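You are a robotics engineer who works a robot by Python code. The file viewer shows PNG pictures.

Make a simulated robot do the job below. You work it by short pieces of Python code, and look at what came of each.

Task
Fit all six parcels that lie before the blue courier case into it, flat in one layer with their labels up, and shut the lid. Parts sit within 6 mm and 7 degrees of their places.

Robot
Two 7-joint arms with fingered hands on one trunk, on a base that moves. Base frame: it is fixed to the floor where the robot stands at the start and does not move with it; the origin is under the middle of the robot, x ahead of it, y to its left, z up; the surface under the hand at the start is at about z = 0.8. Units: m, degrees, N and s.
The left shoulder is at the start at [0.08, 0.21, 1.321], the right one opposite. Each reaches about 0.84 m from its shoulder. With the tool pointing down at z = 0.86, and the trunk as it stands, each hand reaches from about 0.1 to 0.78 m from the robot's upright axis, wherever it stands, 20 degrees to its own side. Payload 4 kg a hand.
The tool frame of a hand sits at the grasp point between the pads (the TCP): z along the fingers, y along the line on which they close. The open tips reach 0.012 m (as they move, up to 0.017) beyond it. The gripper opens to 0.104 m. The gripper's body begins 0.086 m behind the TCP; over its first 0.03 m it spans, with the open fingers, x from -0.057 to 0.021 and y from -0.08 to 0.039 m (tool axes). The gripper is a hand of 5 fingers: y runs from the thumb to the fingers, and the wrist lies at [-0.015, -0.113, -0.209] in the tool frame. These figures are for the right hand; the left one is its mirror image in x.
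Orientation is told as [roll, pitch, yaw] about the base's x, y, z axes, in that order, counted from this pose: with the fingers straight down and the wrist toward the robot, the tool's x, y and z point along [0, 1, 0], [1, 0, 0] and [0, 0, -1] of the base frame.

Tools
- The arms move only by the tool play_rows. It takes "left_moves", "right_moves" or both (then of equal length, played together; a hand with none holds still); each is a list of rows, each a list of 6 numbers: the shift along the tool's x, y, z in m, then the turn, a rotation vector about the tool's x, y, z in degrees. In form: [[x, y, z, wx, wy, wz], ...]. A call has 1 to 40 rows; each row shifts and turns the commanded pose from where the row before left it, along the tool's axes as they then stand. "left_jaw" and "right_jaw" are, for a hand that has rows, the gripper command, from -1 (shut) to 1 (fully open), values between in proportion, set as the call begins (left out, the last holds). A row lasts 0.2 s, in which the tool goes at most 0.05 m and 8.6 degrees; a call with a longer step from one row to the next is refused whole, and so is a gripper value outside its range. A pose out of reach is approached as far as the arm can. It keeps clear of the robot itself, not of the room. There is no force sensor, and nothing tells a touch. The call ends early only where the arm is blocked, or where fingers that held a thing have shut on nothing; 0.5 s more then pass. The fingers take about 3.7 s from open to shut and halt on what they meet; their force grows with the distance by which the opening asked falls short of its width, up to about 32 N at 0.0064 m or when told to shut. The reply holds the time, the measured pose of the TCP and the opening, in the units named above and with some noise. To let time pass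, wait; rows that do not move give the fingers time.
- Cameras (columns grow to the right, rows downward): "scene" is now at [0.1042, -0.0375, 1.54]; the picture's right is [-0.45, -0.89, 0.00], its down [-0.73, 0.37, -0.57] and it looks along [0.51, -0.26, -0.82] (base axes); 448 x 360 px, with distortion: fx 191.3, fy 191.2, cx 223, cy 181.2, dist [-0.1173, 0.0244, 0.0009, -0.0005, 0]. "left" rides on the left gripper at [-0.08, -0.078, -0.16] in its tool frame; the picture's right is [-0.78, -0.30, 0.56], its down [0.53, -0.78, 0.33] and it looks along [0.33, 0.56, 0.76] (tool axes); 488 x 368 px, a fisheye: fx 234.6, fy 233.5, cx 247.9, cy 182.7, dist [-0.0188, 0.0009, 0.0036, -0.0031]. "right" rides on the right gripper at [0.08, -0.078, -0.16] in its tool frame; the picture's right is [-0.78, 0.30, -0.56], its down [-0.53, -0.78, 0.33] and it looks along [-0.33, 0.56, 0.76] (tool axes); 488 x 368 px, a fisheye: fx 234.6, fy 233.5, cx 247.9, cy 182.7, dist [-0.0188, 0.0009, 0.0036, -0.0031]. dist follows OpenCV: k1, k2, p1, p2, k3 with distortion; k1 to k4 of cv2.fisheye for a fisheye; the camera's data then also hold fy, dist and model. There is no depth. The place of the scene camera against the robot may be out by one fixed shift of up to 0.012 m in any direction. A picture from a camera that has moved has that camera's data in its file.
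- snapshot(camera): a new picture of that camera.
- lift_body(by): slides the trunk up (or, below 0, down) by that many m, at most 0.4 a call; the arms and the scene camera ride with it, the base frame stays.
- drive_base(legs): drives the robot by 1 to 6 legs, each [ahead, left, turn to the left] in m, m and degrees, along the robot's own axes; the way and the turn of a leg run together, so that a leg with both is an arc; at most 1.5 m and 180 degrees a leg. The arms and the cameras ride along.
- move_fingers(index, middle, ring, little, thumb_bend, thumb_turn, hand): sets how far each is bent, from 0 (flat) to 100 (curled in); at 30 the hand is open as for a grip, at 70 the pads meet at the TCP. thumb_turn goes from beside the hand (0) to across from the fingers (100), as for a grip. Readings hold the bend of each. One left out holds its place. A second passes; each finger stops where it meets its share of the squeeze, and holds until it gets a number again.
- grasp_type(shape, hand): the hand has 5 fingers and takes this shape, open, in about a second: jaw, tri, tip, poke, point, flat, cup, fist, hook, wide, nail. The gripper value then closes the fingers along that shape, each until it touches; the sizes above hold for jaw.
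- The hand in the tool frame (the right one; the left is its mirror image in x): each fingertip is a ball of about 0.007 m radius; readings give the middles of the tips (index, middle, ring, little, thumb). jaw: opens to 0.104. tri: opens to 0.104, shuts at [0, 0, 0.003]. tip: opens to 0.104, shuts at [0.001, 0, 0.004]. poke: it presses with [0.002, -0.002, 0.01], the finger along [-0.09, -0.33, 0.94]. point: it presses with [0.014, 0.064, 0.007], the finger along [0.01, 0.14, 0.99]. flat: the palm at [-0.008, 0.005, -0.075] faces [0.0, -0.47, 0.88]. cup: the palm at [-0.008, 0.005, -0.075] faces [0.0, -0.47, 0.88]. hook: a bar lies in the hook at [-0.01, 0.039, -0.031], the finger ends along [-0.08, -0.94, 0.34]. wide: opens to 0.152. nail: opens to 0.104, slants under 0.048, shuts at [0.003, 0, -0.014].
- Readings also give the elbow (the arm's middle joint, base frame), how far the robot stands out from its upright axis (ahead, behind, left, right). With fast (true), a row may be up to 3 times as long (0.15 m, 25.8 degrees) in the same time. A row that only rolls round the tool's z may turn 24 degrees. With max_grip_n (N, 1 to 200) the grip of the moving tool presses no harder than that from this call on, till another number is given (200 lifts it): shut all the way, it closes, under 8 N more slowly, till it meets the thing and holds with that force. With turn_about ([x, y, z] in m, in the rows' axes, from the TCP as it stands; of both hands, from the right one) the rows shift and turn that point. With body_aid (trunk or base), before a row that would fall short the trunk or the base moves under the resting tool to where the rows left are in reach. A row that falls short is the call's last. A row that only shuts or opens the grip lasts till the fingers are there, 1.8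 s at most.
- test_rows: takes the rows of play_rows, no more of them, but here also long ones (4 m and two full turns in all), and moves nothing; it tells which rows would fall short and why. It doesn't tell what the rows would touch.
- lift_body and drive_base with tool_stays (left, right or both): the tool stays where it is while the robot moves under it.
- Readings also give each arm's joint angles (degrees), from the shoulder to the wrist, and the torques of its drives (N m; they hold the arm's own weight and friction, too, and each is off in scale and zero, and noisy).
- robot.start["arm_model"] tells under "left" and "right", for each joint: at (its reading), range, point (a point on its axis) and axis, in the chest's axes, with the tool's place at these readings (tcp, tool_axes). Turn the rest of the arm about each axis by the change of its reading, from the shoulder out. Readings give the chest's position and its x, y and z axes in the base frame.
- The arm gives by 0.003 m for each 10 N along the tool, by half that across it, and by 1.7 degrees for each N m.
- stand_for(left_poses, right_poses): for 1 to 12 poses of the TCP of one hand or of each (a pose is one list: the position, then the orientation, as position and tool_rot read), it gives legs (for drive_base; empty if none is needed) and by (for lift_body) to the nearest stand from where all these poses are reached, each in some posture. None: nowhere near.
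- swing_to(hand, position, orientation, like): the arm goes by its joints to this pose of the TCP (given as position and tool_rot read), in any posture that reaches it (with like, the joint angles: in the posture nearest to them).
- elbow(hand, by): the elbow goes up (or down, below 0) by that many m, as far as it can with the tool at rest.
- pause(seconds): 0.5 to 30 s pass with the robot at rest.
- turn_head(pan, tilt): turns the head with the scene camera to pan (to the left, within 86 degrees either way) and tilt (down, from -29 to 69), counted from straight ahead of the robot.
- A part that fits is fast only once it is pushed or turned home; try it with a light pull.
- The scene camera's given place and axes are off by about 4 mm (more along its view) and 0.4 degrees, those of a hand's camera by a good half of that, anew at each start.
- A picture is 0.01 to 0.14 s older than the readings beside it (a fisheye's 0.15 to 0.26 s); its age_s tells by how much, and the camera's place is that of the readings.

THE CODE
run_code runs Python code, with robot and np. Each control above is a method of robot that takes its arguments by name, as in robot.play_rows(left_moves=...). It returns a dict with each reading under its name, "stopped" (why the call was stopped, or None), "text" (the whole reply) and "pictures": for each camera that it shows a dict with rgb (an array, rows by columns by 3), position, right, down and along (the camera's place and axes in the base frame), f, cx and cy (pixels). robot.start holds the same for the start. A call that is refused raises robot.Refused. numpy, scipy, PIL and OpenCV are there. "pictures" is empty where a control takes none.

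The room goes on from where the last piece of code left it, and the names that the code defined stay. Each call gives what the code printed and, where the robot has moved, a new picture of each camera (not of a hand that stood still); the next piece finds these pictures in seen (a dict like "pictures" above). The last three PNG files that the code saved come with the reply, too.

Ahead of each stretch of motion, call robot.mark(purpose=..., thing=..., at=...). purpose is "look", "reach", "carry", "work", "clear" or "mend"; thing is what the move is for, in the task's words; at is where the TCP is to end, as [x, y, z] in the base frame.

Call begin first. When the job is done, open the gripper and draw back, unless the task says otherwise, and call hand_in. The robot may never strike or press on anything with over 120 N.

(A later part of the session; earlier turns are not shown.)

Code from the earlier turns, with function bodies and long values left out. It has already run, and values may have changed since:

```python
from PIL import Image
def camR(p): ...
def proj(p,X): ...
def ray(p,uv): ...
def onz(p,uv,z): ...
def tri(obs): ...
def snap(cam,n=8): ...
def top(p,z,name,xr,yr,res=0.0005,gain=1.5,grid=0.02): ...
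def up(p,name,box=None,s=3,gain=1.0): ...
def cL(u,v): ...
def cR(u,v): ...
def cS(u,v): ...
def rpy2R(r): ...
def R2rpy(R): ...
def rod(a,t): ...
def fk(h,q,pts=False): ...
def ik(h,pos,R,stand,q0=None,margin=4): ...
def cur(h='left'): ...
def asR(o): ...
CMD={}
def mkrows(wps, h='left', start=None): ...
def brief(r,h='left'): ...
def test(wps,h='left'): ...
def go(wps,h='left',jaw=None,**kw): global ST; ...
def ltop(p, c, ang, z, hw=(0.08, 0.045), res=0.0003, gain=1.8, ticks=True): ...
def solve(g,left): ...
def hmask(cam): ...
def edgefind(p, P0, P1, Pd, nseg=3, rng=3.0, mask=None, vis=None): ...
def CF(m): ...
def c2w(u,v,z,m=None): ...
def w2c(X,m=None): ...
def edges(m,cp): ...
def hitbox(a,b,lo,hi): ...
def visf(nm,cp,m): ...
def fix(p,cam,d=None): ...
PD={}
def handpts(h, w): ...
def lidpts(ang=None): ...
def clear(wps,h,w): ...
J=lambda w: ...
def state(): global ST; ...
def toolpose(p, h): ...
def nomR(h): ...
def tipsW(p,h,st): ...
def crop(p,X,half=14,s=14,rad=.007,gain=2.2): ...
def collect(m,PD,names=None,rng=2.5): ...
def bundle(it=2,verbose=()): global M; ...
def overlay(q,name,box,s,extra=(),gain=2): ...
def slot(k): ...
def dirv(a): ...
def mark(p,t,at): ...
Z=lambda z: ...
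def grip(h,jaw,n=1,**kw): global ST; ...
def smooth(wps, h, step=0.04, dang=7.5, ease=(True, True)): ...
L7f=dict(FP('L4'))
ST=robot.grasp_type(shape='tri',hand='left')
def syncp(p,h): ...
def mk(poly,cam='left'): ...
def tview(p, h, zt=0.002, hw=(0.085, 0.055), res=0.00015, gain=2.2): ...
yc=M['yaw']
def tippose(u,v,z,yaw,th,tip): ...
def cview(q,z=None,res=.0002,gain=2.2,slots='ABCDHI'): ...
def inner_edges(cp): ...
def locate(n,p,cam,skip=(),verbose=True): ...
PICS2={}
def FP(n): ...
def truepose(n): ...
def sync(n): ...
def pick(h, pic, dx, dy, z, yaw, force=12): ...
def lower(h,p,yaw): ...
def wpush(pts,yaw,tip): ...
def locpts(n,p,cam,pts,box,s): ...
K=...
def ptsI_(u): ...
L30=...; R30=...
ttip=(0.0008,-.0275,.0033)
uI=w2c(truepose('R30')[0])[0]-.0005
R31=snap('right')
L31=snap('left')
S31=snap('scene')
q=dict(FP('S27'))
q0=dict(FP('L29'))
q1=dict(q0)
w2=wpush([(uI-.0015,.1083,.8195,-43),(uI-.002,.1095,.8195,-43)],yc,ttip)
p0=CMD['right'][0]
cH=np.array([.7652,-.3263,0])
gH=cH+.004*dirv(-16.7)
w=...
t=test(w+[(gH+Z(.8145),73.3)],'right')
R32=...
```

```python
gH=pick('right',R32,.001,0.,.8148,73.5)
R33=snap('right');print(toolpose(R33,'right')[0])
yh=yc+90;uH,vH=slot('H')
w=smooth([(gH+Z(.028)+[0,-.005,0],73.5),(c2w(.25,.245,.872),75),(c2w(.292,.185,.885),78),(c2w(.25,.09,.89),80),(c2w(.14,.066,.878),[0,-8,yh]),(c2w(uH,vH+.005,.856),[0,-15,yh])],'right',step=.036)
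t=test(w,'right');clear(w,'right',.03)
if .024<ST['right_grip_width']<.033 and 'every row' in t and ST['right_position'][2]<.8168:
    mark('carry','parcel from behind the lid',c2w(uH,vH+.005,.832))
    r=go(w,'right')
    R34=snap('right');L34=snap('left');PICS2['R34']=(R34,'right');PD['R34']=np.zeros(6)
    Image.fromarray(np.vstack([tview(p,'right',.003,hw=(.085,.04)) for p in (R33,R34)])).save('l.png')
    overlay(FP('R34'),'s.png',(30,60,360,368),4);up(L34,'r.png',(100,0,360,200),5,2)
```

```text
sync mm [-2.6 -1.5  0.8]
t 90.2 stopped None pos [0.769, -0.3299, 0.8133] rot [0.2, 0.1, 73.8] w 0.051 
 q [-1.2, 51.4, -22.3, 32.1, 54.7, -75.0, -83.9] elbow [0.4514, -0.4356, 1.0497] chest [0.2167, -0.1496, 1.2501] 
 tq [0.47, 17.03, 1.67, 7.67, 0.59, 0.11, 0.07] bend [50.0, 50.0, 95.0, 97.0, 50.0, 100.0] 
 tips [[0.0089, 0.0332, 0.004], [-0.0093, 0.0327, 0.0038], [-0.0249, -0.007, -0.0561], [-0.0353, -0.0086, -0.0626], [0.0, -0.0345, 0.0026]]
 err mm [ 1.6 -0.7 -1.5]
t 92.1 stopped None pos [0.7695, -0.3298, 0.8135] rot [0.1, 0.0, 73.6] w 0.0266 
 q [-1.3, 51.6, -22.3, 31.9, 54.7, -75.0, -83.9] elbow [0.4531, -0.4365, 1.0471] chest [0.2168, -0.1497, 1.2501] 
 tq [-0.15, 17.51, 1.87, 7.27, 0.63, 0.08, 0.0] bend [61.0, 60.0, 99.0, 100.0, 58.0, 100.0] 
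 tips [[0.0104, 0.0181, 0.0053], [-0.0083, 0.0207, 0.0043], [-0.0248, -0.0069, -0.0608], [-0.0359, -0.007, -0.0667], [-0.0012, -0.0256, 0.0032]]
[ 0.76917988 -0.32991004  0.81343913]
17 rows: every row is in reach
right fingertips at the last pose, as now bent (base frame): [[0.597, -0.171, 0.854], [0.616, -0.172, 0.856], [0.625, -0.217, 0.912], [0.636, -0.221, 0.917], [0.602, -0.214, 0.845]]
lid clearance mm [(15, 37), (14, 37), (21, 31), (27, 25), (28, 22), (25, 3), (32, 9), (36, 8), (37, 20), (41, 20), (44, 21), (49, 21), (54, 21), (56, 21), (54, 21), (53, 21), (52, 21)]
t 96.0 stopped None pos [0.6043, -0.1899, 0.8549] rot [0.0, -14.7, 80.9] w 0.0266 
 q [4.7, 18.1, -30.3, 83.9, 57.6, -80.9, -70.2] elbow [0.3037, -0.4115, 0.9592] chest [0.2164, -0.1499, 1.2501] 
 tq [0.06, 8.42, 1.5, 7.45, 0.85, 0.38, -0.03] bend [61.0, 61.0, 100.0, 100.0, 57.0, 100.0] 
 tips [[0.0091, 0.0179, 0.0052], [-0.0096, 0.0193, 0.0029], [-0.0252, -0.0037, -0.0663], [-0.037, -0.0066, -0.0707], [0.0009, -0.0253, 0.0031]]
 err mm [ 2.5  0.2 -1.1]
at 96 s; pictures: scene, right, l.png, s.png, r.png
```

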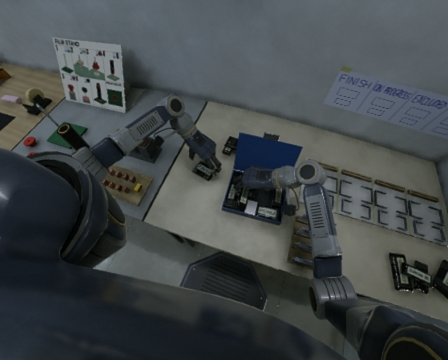

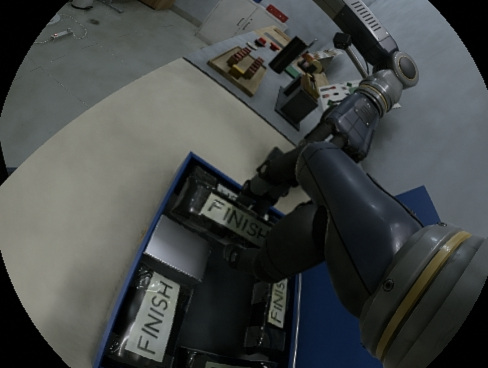

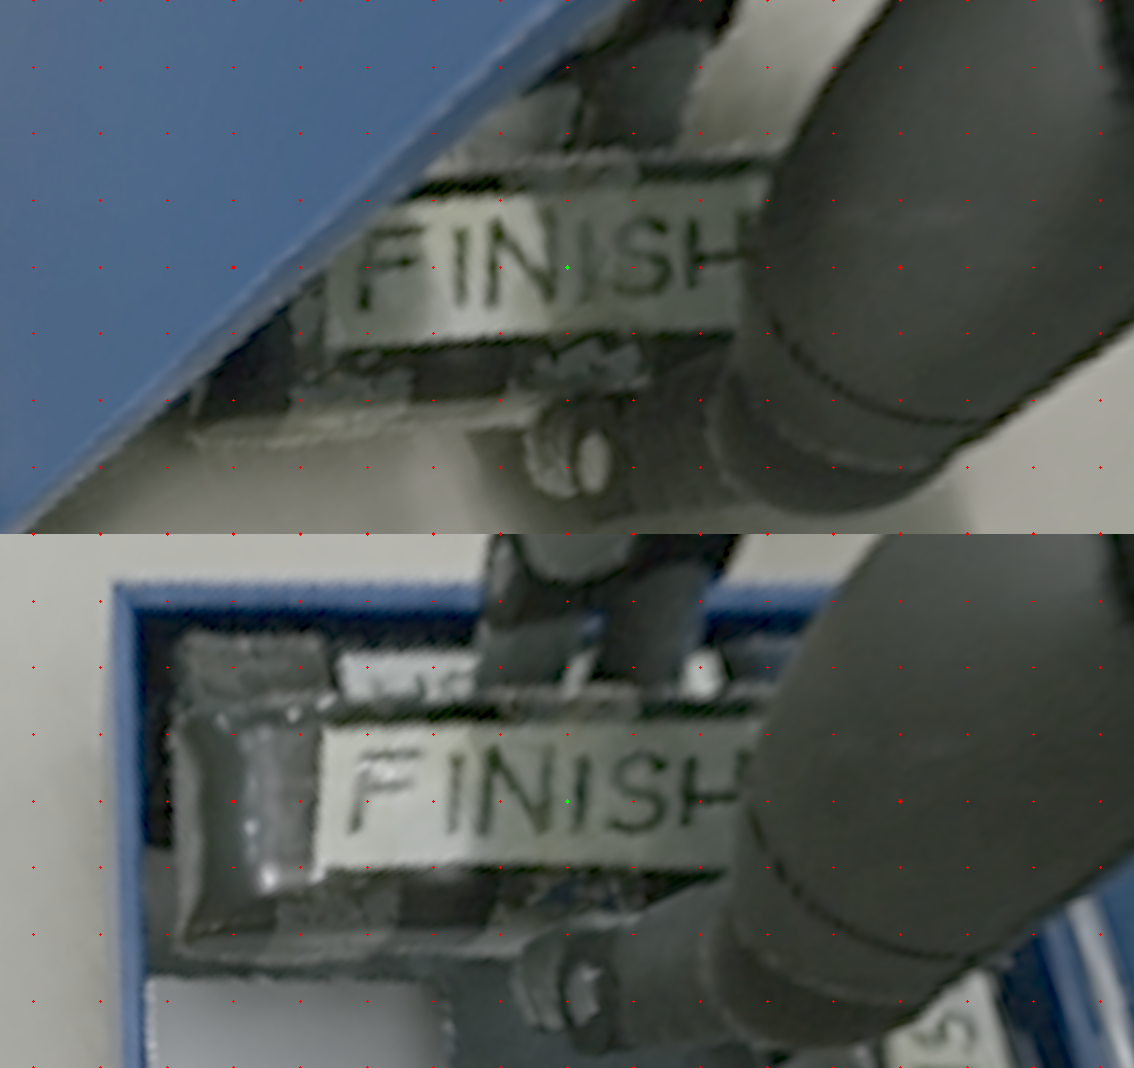

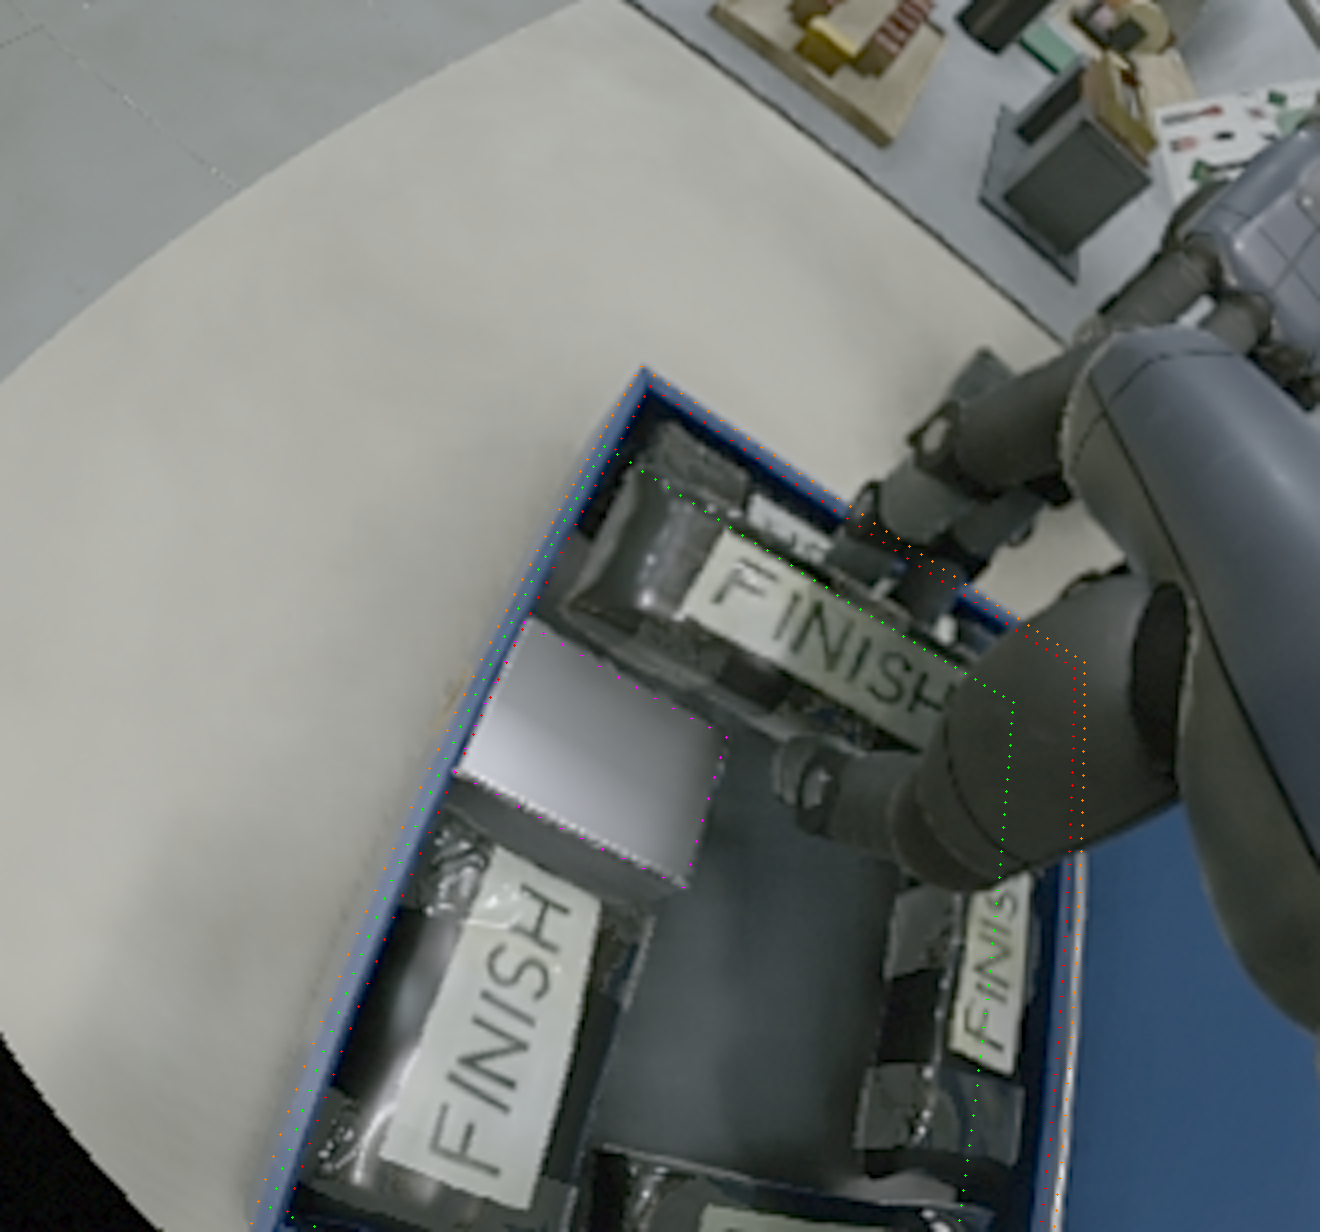

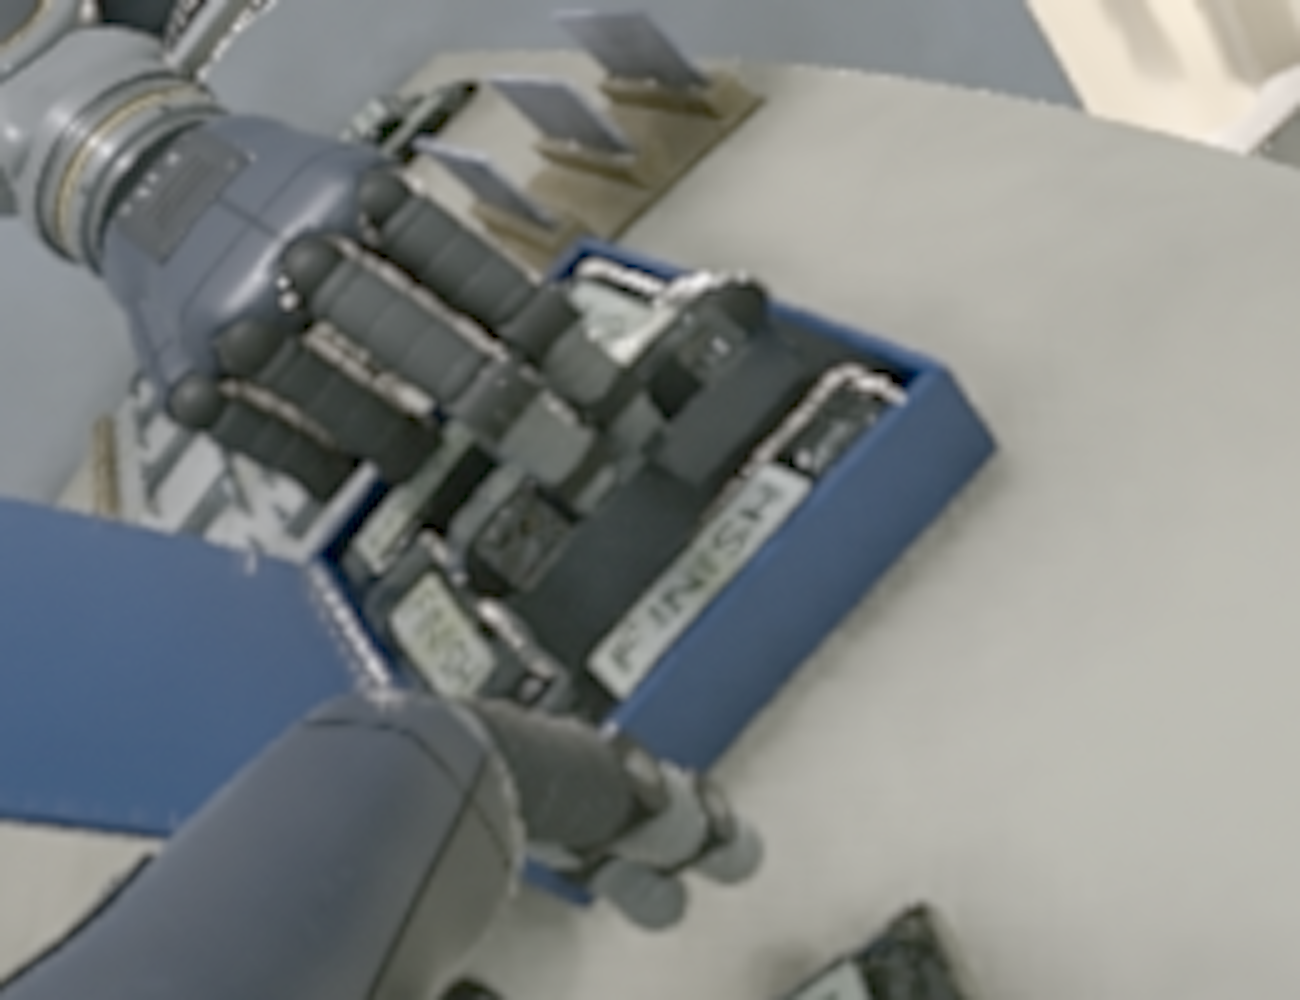

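```python
locpts('R34',R34,'right',[(K['11'],(686,886)),(K['01'],(728,738)),(K['00'],(529,620)),(K['10'],(453,772)),(K['FLo'],(641,363))],(30,60),4)
sync('R34')
cen=(.0052,-.0035,.002)
w=[tippose(.0555,.0572,z,yh-1.3,th,cen) for z,th in[(.848,-17),(.840,-18),(.833,-18),(.8295,-18)]]
t=test(w,'right')
if 'every row' in t:
    mark('carry','parcel from behind the lid',w[-1][0])
    r=go(w,'right')
    R35=snap('right');L35=snap('left');PICS2['R35']=(R35,'right');PD['R35']=np.zeros(6)
    Image.fromarray(np.vstack([tview(p,'right',.003,hw=(.085,.04)) for p in (R34,R35)])).save('l.png')
    overlay(FP('R35'),'s.png',(30,60,360,368),4);up(L35,'r.png',(100,0,360,200),5,2)
```

```text
[-0.2  0.2  0.  -0.4 -0.9  0.2  0.5 -0.4  0.4  0.6] TCP in case [0.0572 0.0617 0.8536] [  0.05 -14.7   80.82] cmd [0.0569 0.0614 0.856 ]
sync mm [ 0.3 -0.4 -2.4]
4 rows: every row is in reach
right fingertips at the last pose, as now bent (base frame): [[0.6, -0.167, 0.834], [0.618, -0.17, 0.836], [0.626, -0.215, 0.895], [0.637, -0.221, 0.899], [0.601, -0.209, 0.823]]
t 97.0 stopped None pos [0.6072, -0.1872, 0.8331] rot [0.1, -18.1, 79.3] w 0.0269 
 q [5.0, 15.9, -29.2, 80.1, 60.5, -76.8, -75.5] elbow [0.2946, -0.4087, 0.9573] chest [0.2163, -0.1499, 1.2501] 
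 tq [-0.2, 8.98, 1.13, 7.93, 0.79, 0.18, 0.01] bend [61.0, 61.0, 100.0, 100.0, 57.0, 100.0] 
 tips [[0.0091, 0.0179, 0.0052], [-0.0096, 0.0193, 0.0029], [-0.0252, -0.0037, -0.0663], [-0.037, -0.0066, -0.0707], [0.0009, -0.0253, 0.0031]]
 err mm [ 3.7 -0.8  0.6]
at 97 s; pictures: scene, right, l.png, s.png, r.png
```

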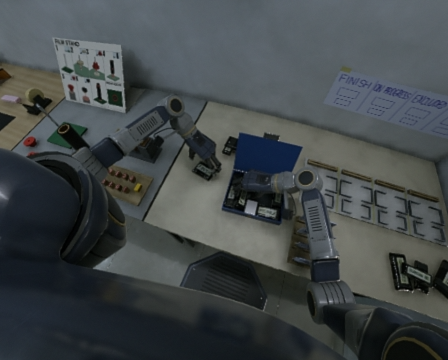

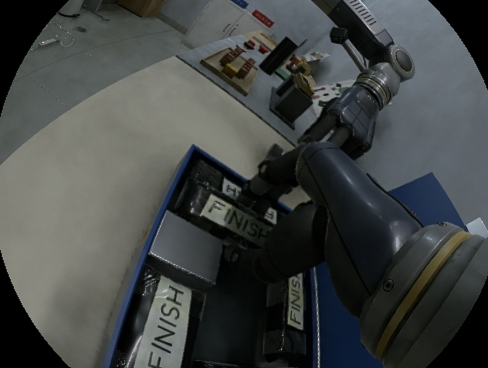

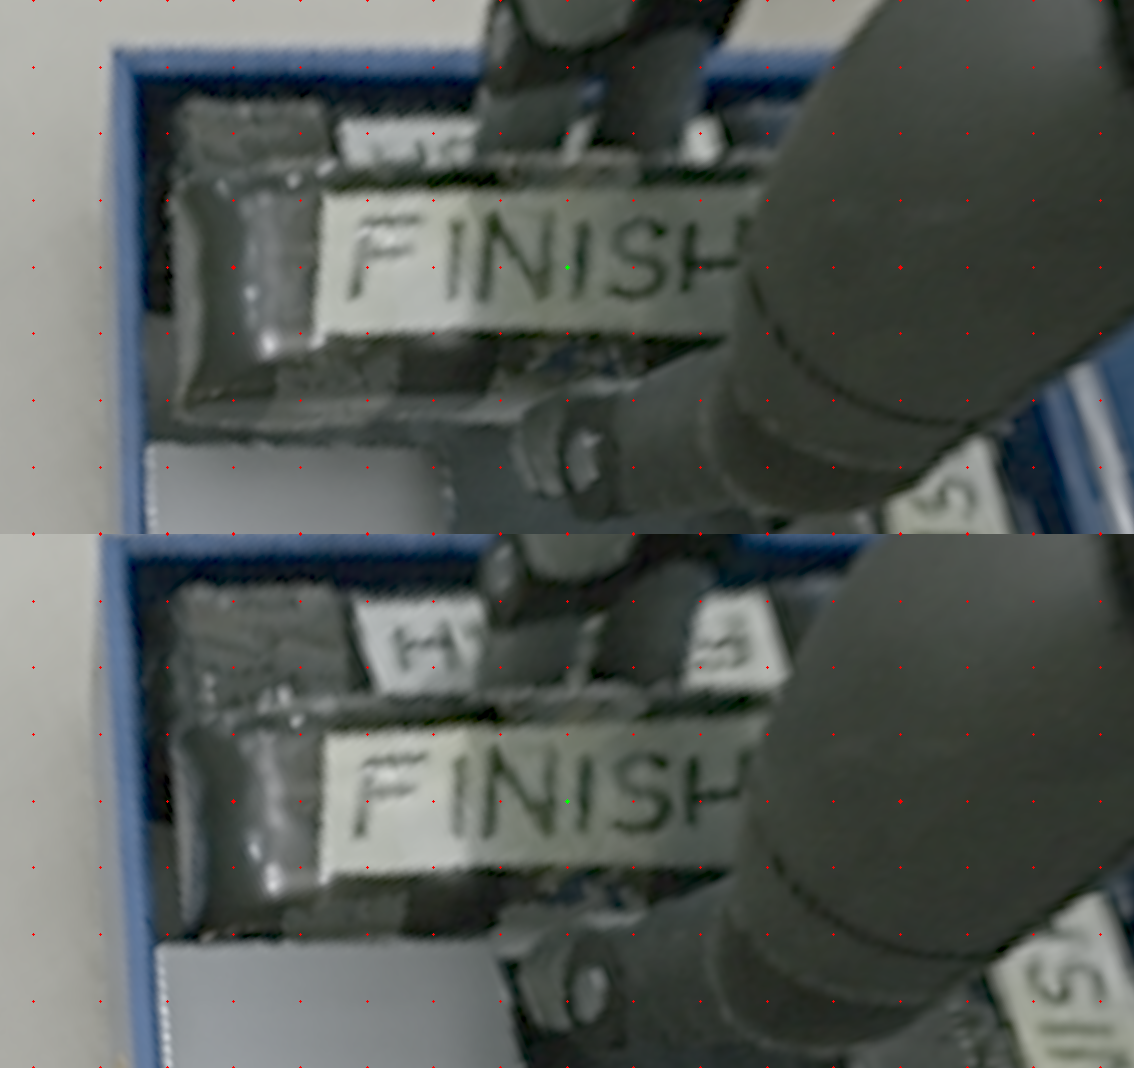

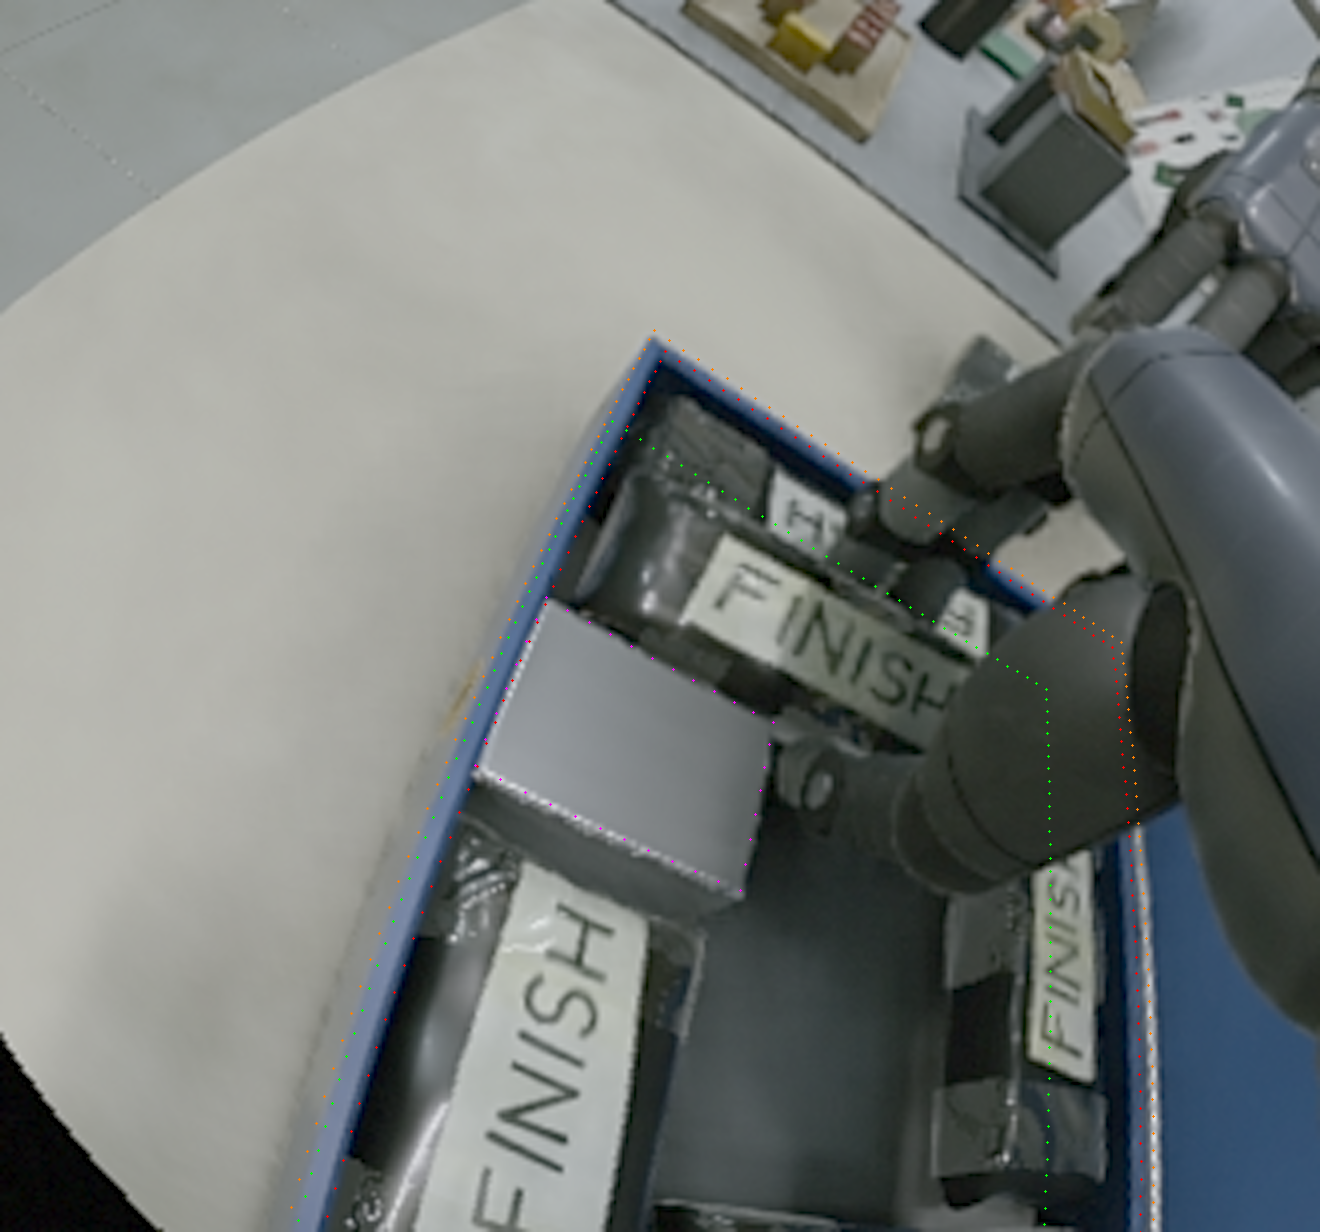

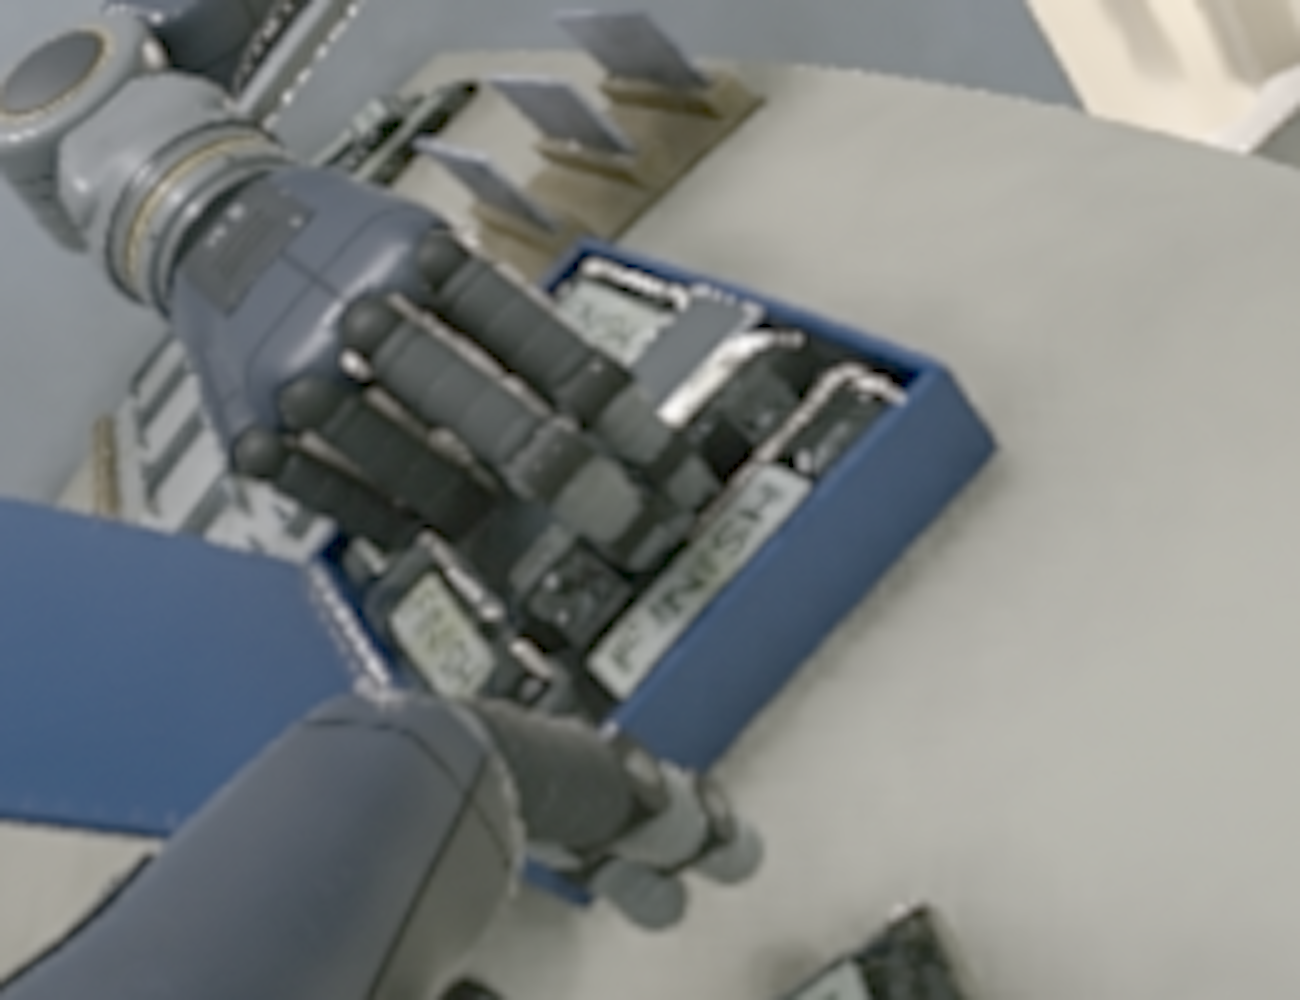

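```python
locpts('R35',R35,'right',[(K['11'],(742,897)),(K['01'],(775,722)),(K['00'],(546,598)),(K['10'],(472,773)),(K['FLo'],(651,335))],(30,60),4)
sync('R35')
r=go([tippose(.0558,.0576,.8272,yh-1.5,-18,cen)],'right')
grip('right',J(.038))
R36=snap('right');L36=snap('left');PICS2['R36']=(R36,'right');PD['R36']=np.zeros(6)
Image.fromarray(cview(FP('R36'),.8275)).save('l.png')
overlay(FP('R36'),'s.png',(30,60,360,368),4);up(L36,'r.png',(100,0,360,200),5,2)
```

```text
[-0.3 -0.5 -0.4  1.  -0.3  0.6  0.4 -0.6  0.8 -0.5] TCP in case [0.0505 0.0635 0.833 ] [  0.04 -17.99  79.36] cmd [0.0529 0.0625 0.8325]
sync mm [1.4 2.2 0.5]
t 97.5 stopped None pos [0.6048, -0.1893, 0.831] rot [0.0, -18.1, 79.3] w 0.027 
 q [5.4, 15.5, -29.1, 80.1, 60.5, -77.0, -76.2] elbow [0.2902, -0.404, 0.9549] chest [0.2163, -0.1499, 1.2501] 
 tq [0.49, 7.42, 1.34, 7.06, 0.47, -0.09, -0.02] bend [61.0, 61.0, 100.0, 100.0, 57.0, 100.0] 
 tips [[0.0091, 0.0179, 0.0052], [-0.0088, 0.0198, 0.0039], [-0.0252, -0.0037, -0.0663], [-0.037, -0.0066, -0.0707], [0.0009, -0.0253, 0.0031]]
 err mm [ 0.9 -2.5  0.8]
t 98.6 stopped None pos [0.6054, -0.1902, 0.8313] rot [0.1, -18.1, 79.4] w 0.037 
 q [5.5, 15.5, -29.1, 80.1, 60.4, -77.2, -76.2] elbow [0.2902, -0.404, 0.9549] chest [0.216, -0.1503, 1.2501] 
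 tq [-0.96, 8.35, 0.43, 7.29, 0.86, 0.25, 0.02] bend [58.0, 56.0, 100.0, 100.0, 55.0, 100.0] 
 tips [[0.0082, 0.0235, 0.0046], [-0.0088, 0.0247, 0.0039], [-0.0252, -0.0037, -0.0663], [-0.037, -0.0066, -0.0707], [0.001, -0.0295, 0.0038]]
at 99 s; pictures: scene, right, l.png, s.png, r.png
```

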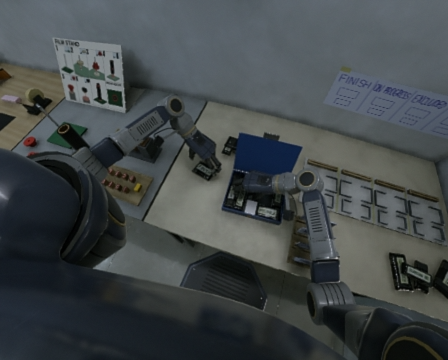

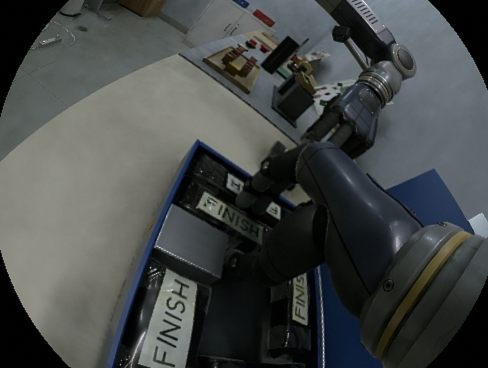

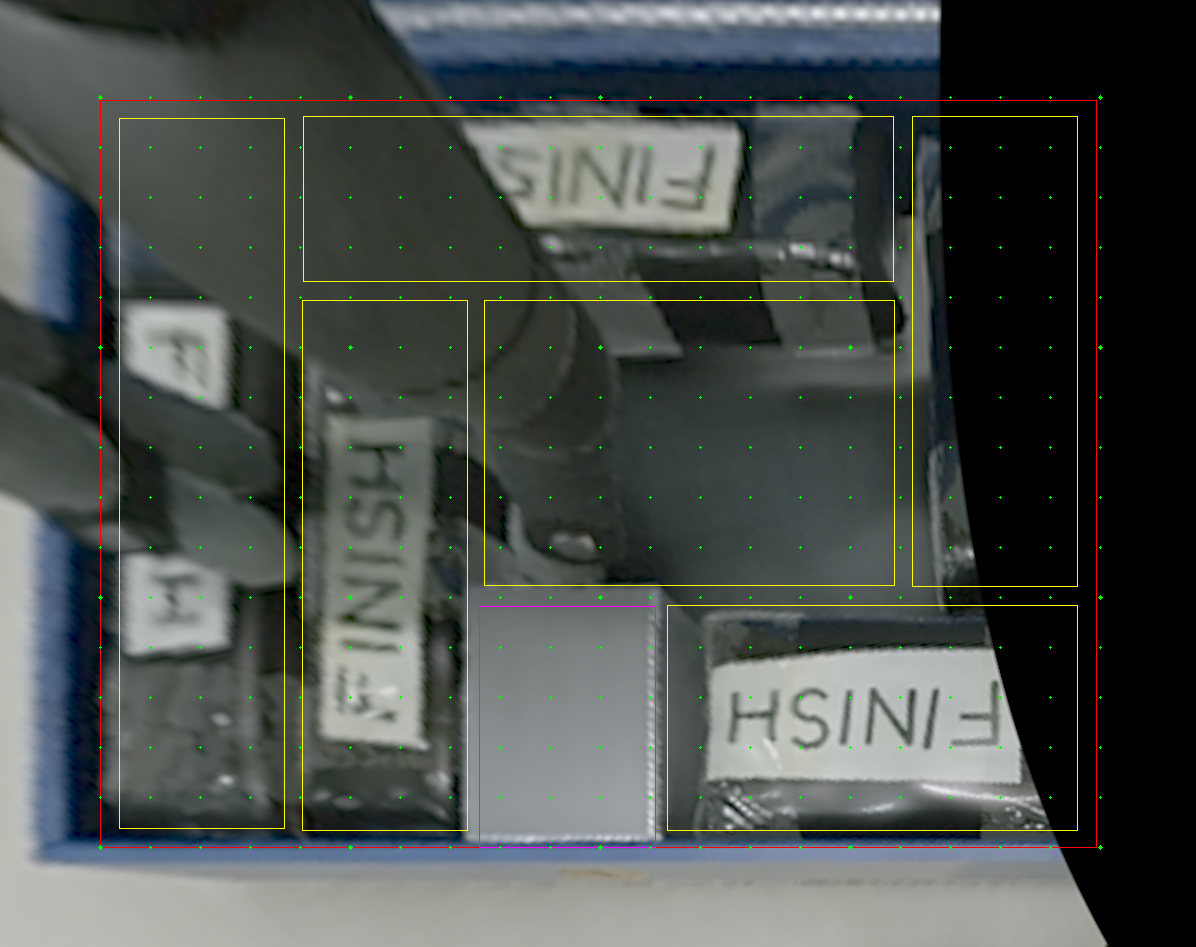

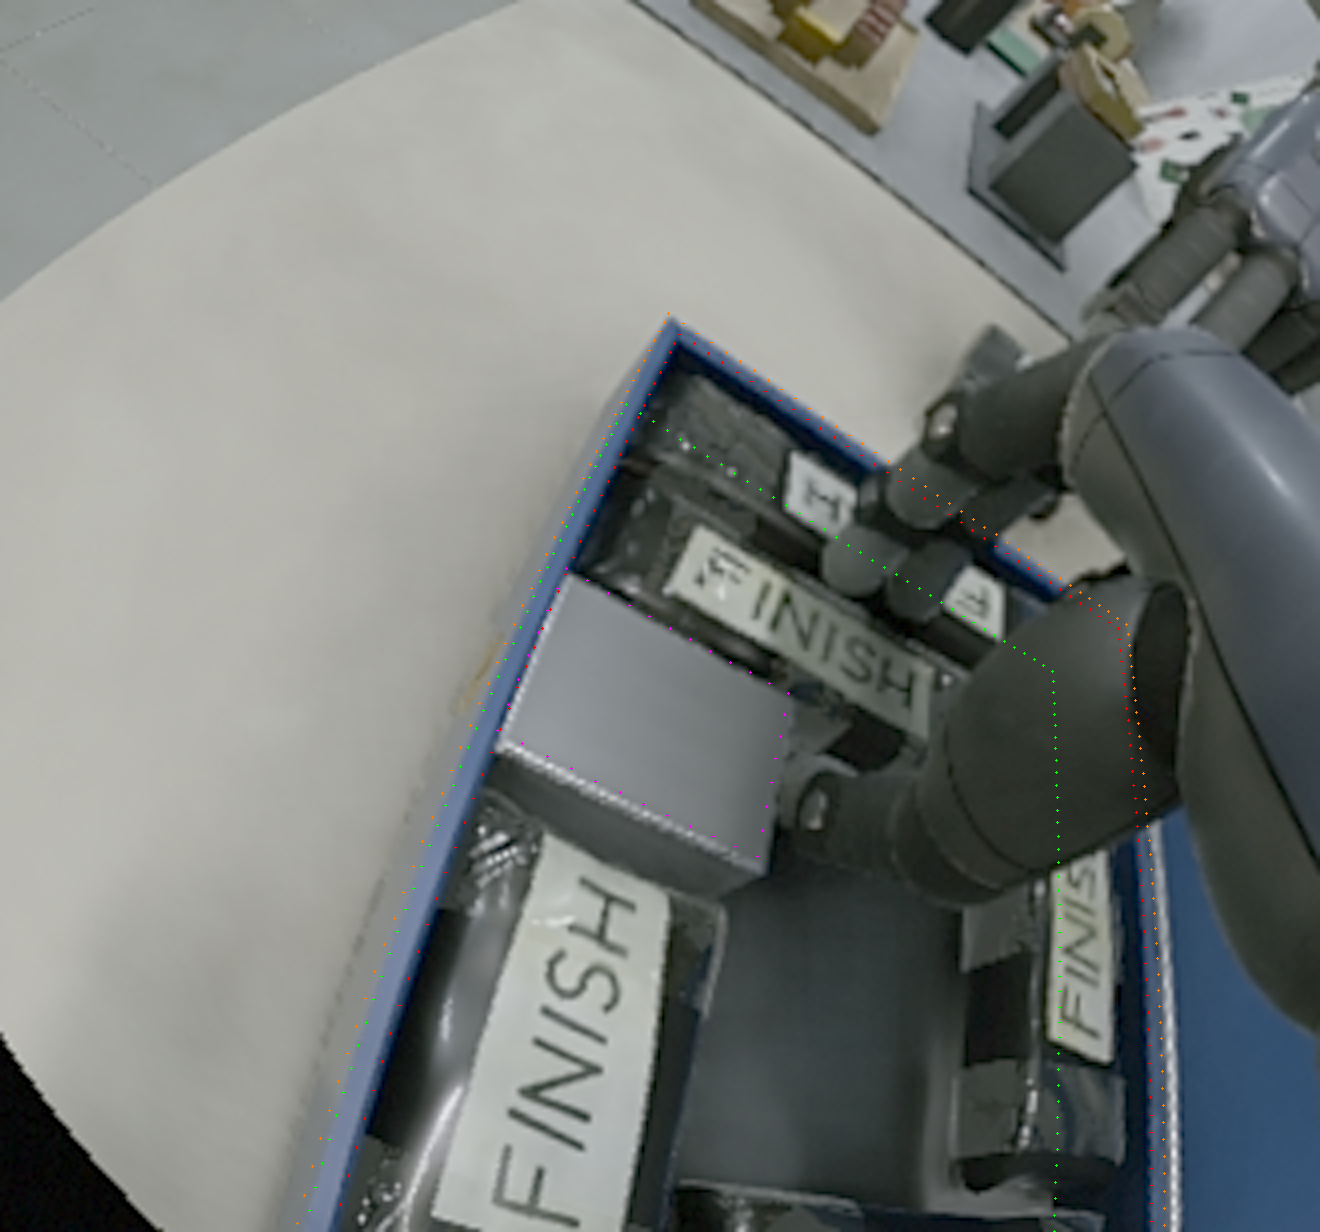

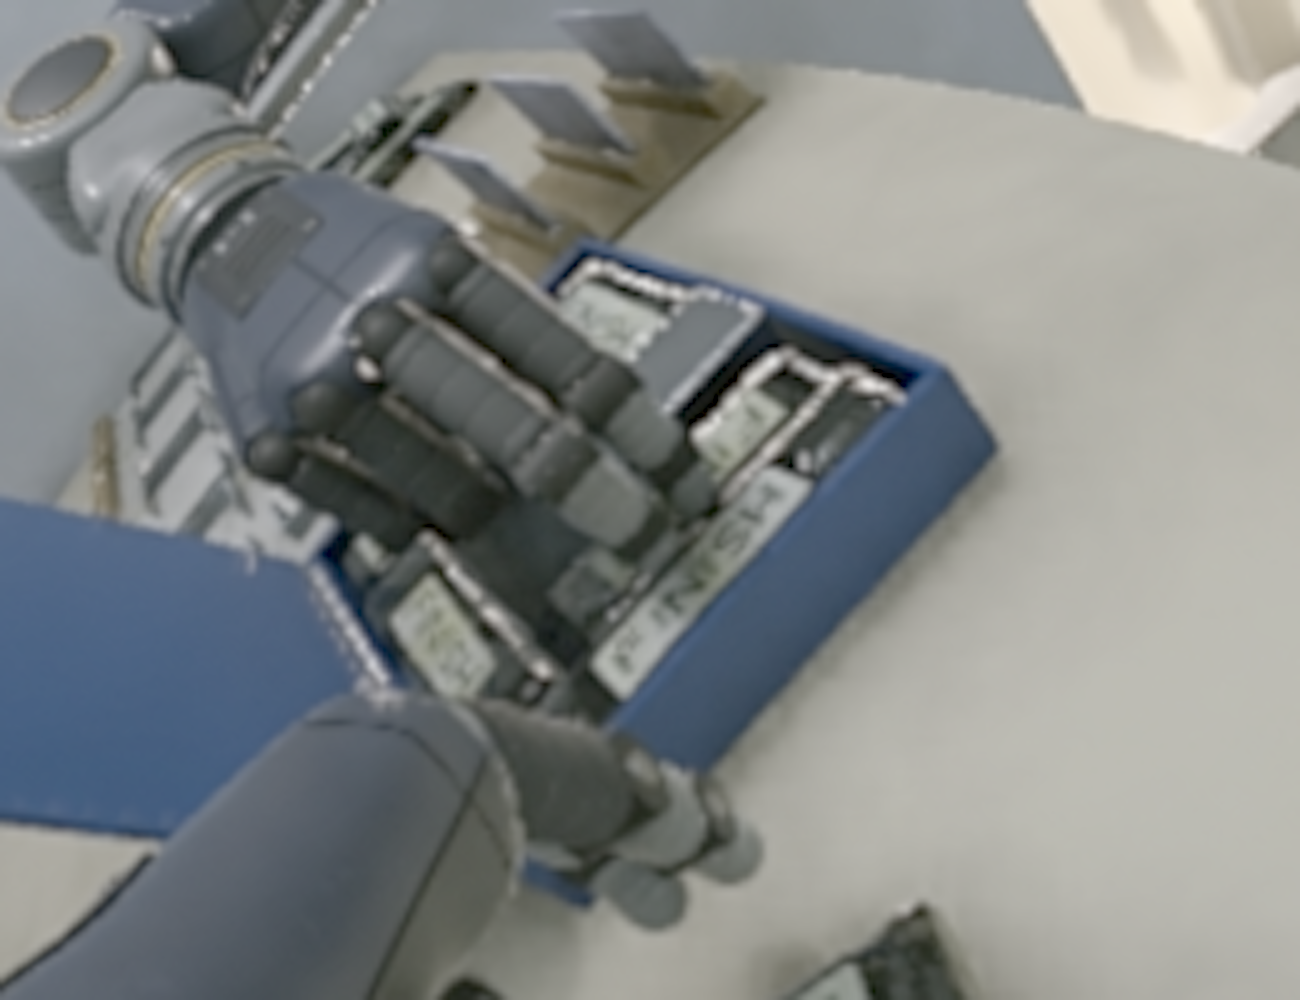

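```python
p0=CMD['right'][0];pR=c2w(.36,.10,.925)
w=smooth([(p0+Z(.035)+.002*dirv(yc),[0,-18,yh-1.5]),(c2w(.17,.075,.905),[0,-18,78]),(pR,[0,-18,75])],'right')
t=test(w,'right');clear(w,'right',.04)
if 'every row' in t:
    mark('clear','parcel from behind the lid',pR)
    r=go(w,'right')
    R37=snap('right');L37=snap('left');S37=snap('scene')
    a,b=toolpose(L37,'left');print(a,R2rpy(b),ST['left_position'])
    Image.fromarray(tview(L37,'left',.8483-.8115,hw=(.06,.06))).save('l.png')
    locate('S37',S37,'scene',skip=['Li','Ri','Bi']);Image.fromarray(cview(FP('S37'),res=.0003)).save('s.png');up(R37,'r.png',None,2.5,2)
for a_,b_ in [((251,151),(1216,130)),((193,238),(1102,19))]:
    X,e=tri([(FP('L11'),(np.array(a_)+.5)/2.5-.5),(FP('R31'),(np.array(b_)+.5)/4-.5+[30,60])]);c=w2c(X);print('tab',c.round(4),e,np.hypot(c[1]-.1535,c[2]-.837),np.degrees(np.arctan2(c[2]-.837,.1535-c[1])))
```

```text
12 rows: every row is in reach
right fingertips at the last pose, as now bent (base frame): [[0.59, -0.474, 0.928], [0.607, -0.477, 0.929], [0.61, -0.528, 0.987], [0.62, -0.535, 0.991], [0.585, -0.524, 0.913]]
lid clearance mm [(44, 21), (50, 21), (56, 21), (57, 21), (56, 21), (54, 21), (56, 21), (68, 20), (93, 20), (113, 7), (127, 8), (135, 8)]
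t 102.2 stopped None pos [0.5924, -0.4984, 0.9246] rot [0.0, -18.4, 74.9] w 0.0389 
 q [45.6, 37.6, -31.3, 70.5, 76.5, -110.1, -87.9] elbow [0.3085, -0.5279, 1.0028] chest [0.2167, -0.151, 1.2502] 
 tq [0.53, 12.27, 2.44, 6.57, 0.77, 0.01, 0.03] bend [55.0, 55.0, 95.0, 96.0, 55.0, 100.0] 
 tips [[0.0097, 0.0258, 0.0042], [-0.009, 0.0262, 0.0044], [-0.0256, -0.0071, -0.0563], [-0.0356, -0.0079, -0.0625], [-0.0003, -0.0274, 0.0026]]
 err mm [ 1.1 -2.9 -0.4]
[ 0.69976503 -0.03356315  0.84874442] [  -0.23454713   -0.0521115  -116.21756132] [0.7005, -0.0336, 0.8489]
S37 [-2.6  0.4 -1. ] [-0.01 -0.    0.  ] Fi:-0.2 Fi:-0.1
tab [0.125  0.21   1.0042] [array([-0.2,  0. ]), array([-0.1,  0.2])] 0.17644621214949796 108.66563241149925
tab [0.0762 0.209  1.0044] [array([0.1, 0. ]), array([ 0. , -0.1])] 0.1764093150554242 108.34372879951549
at 102 s; pictures: scene, right, l.png, s.png, r.png
```

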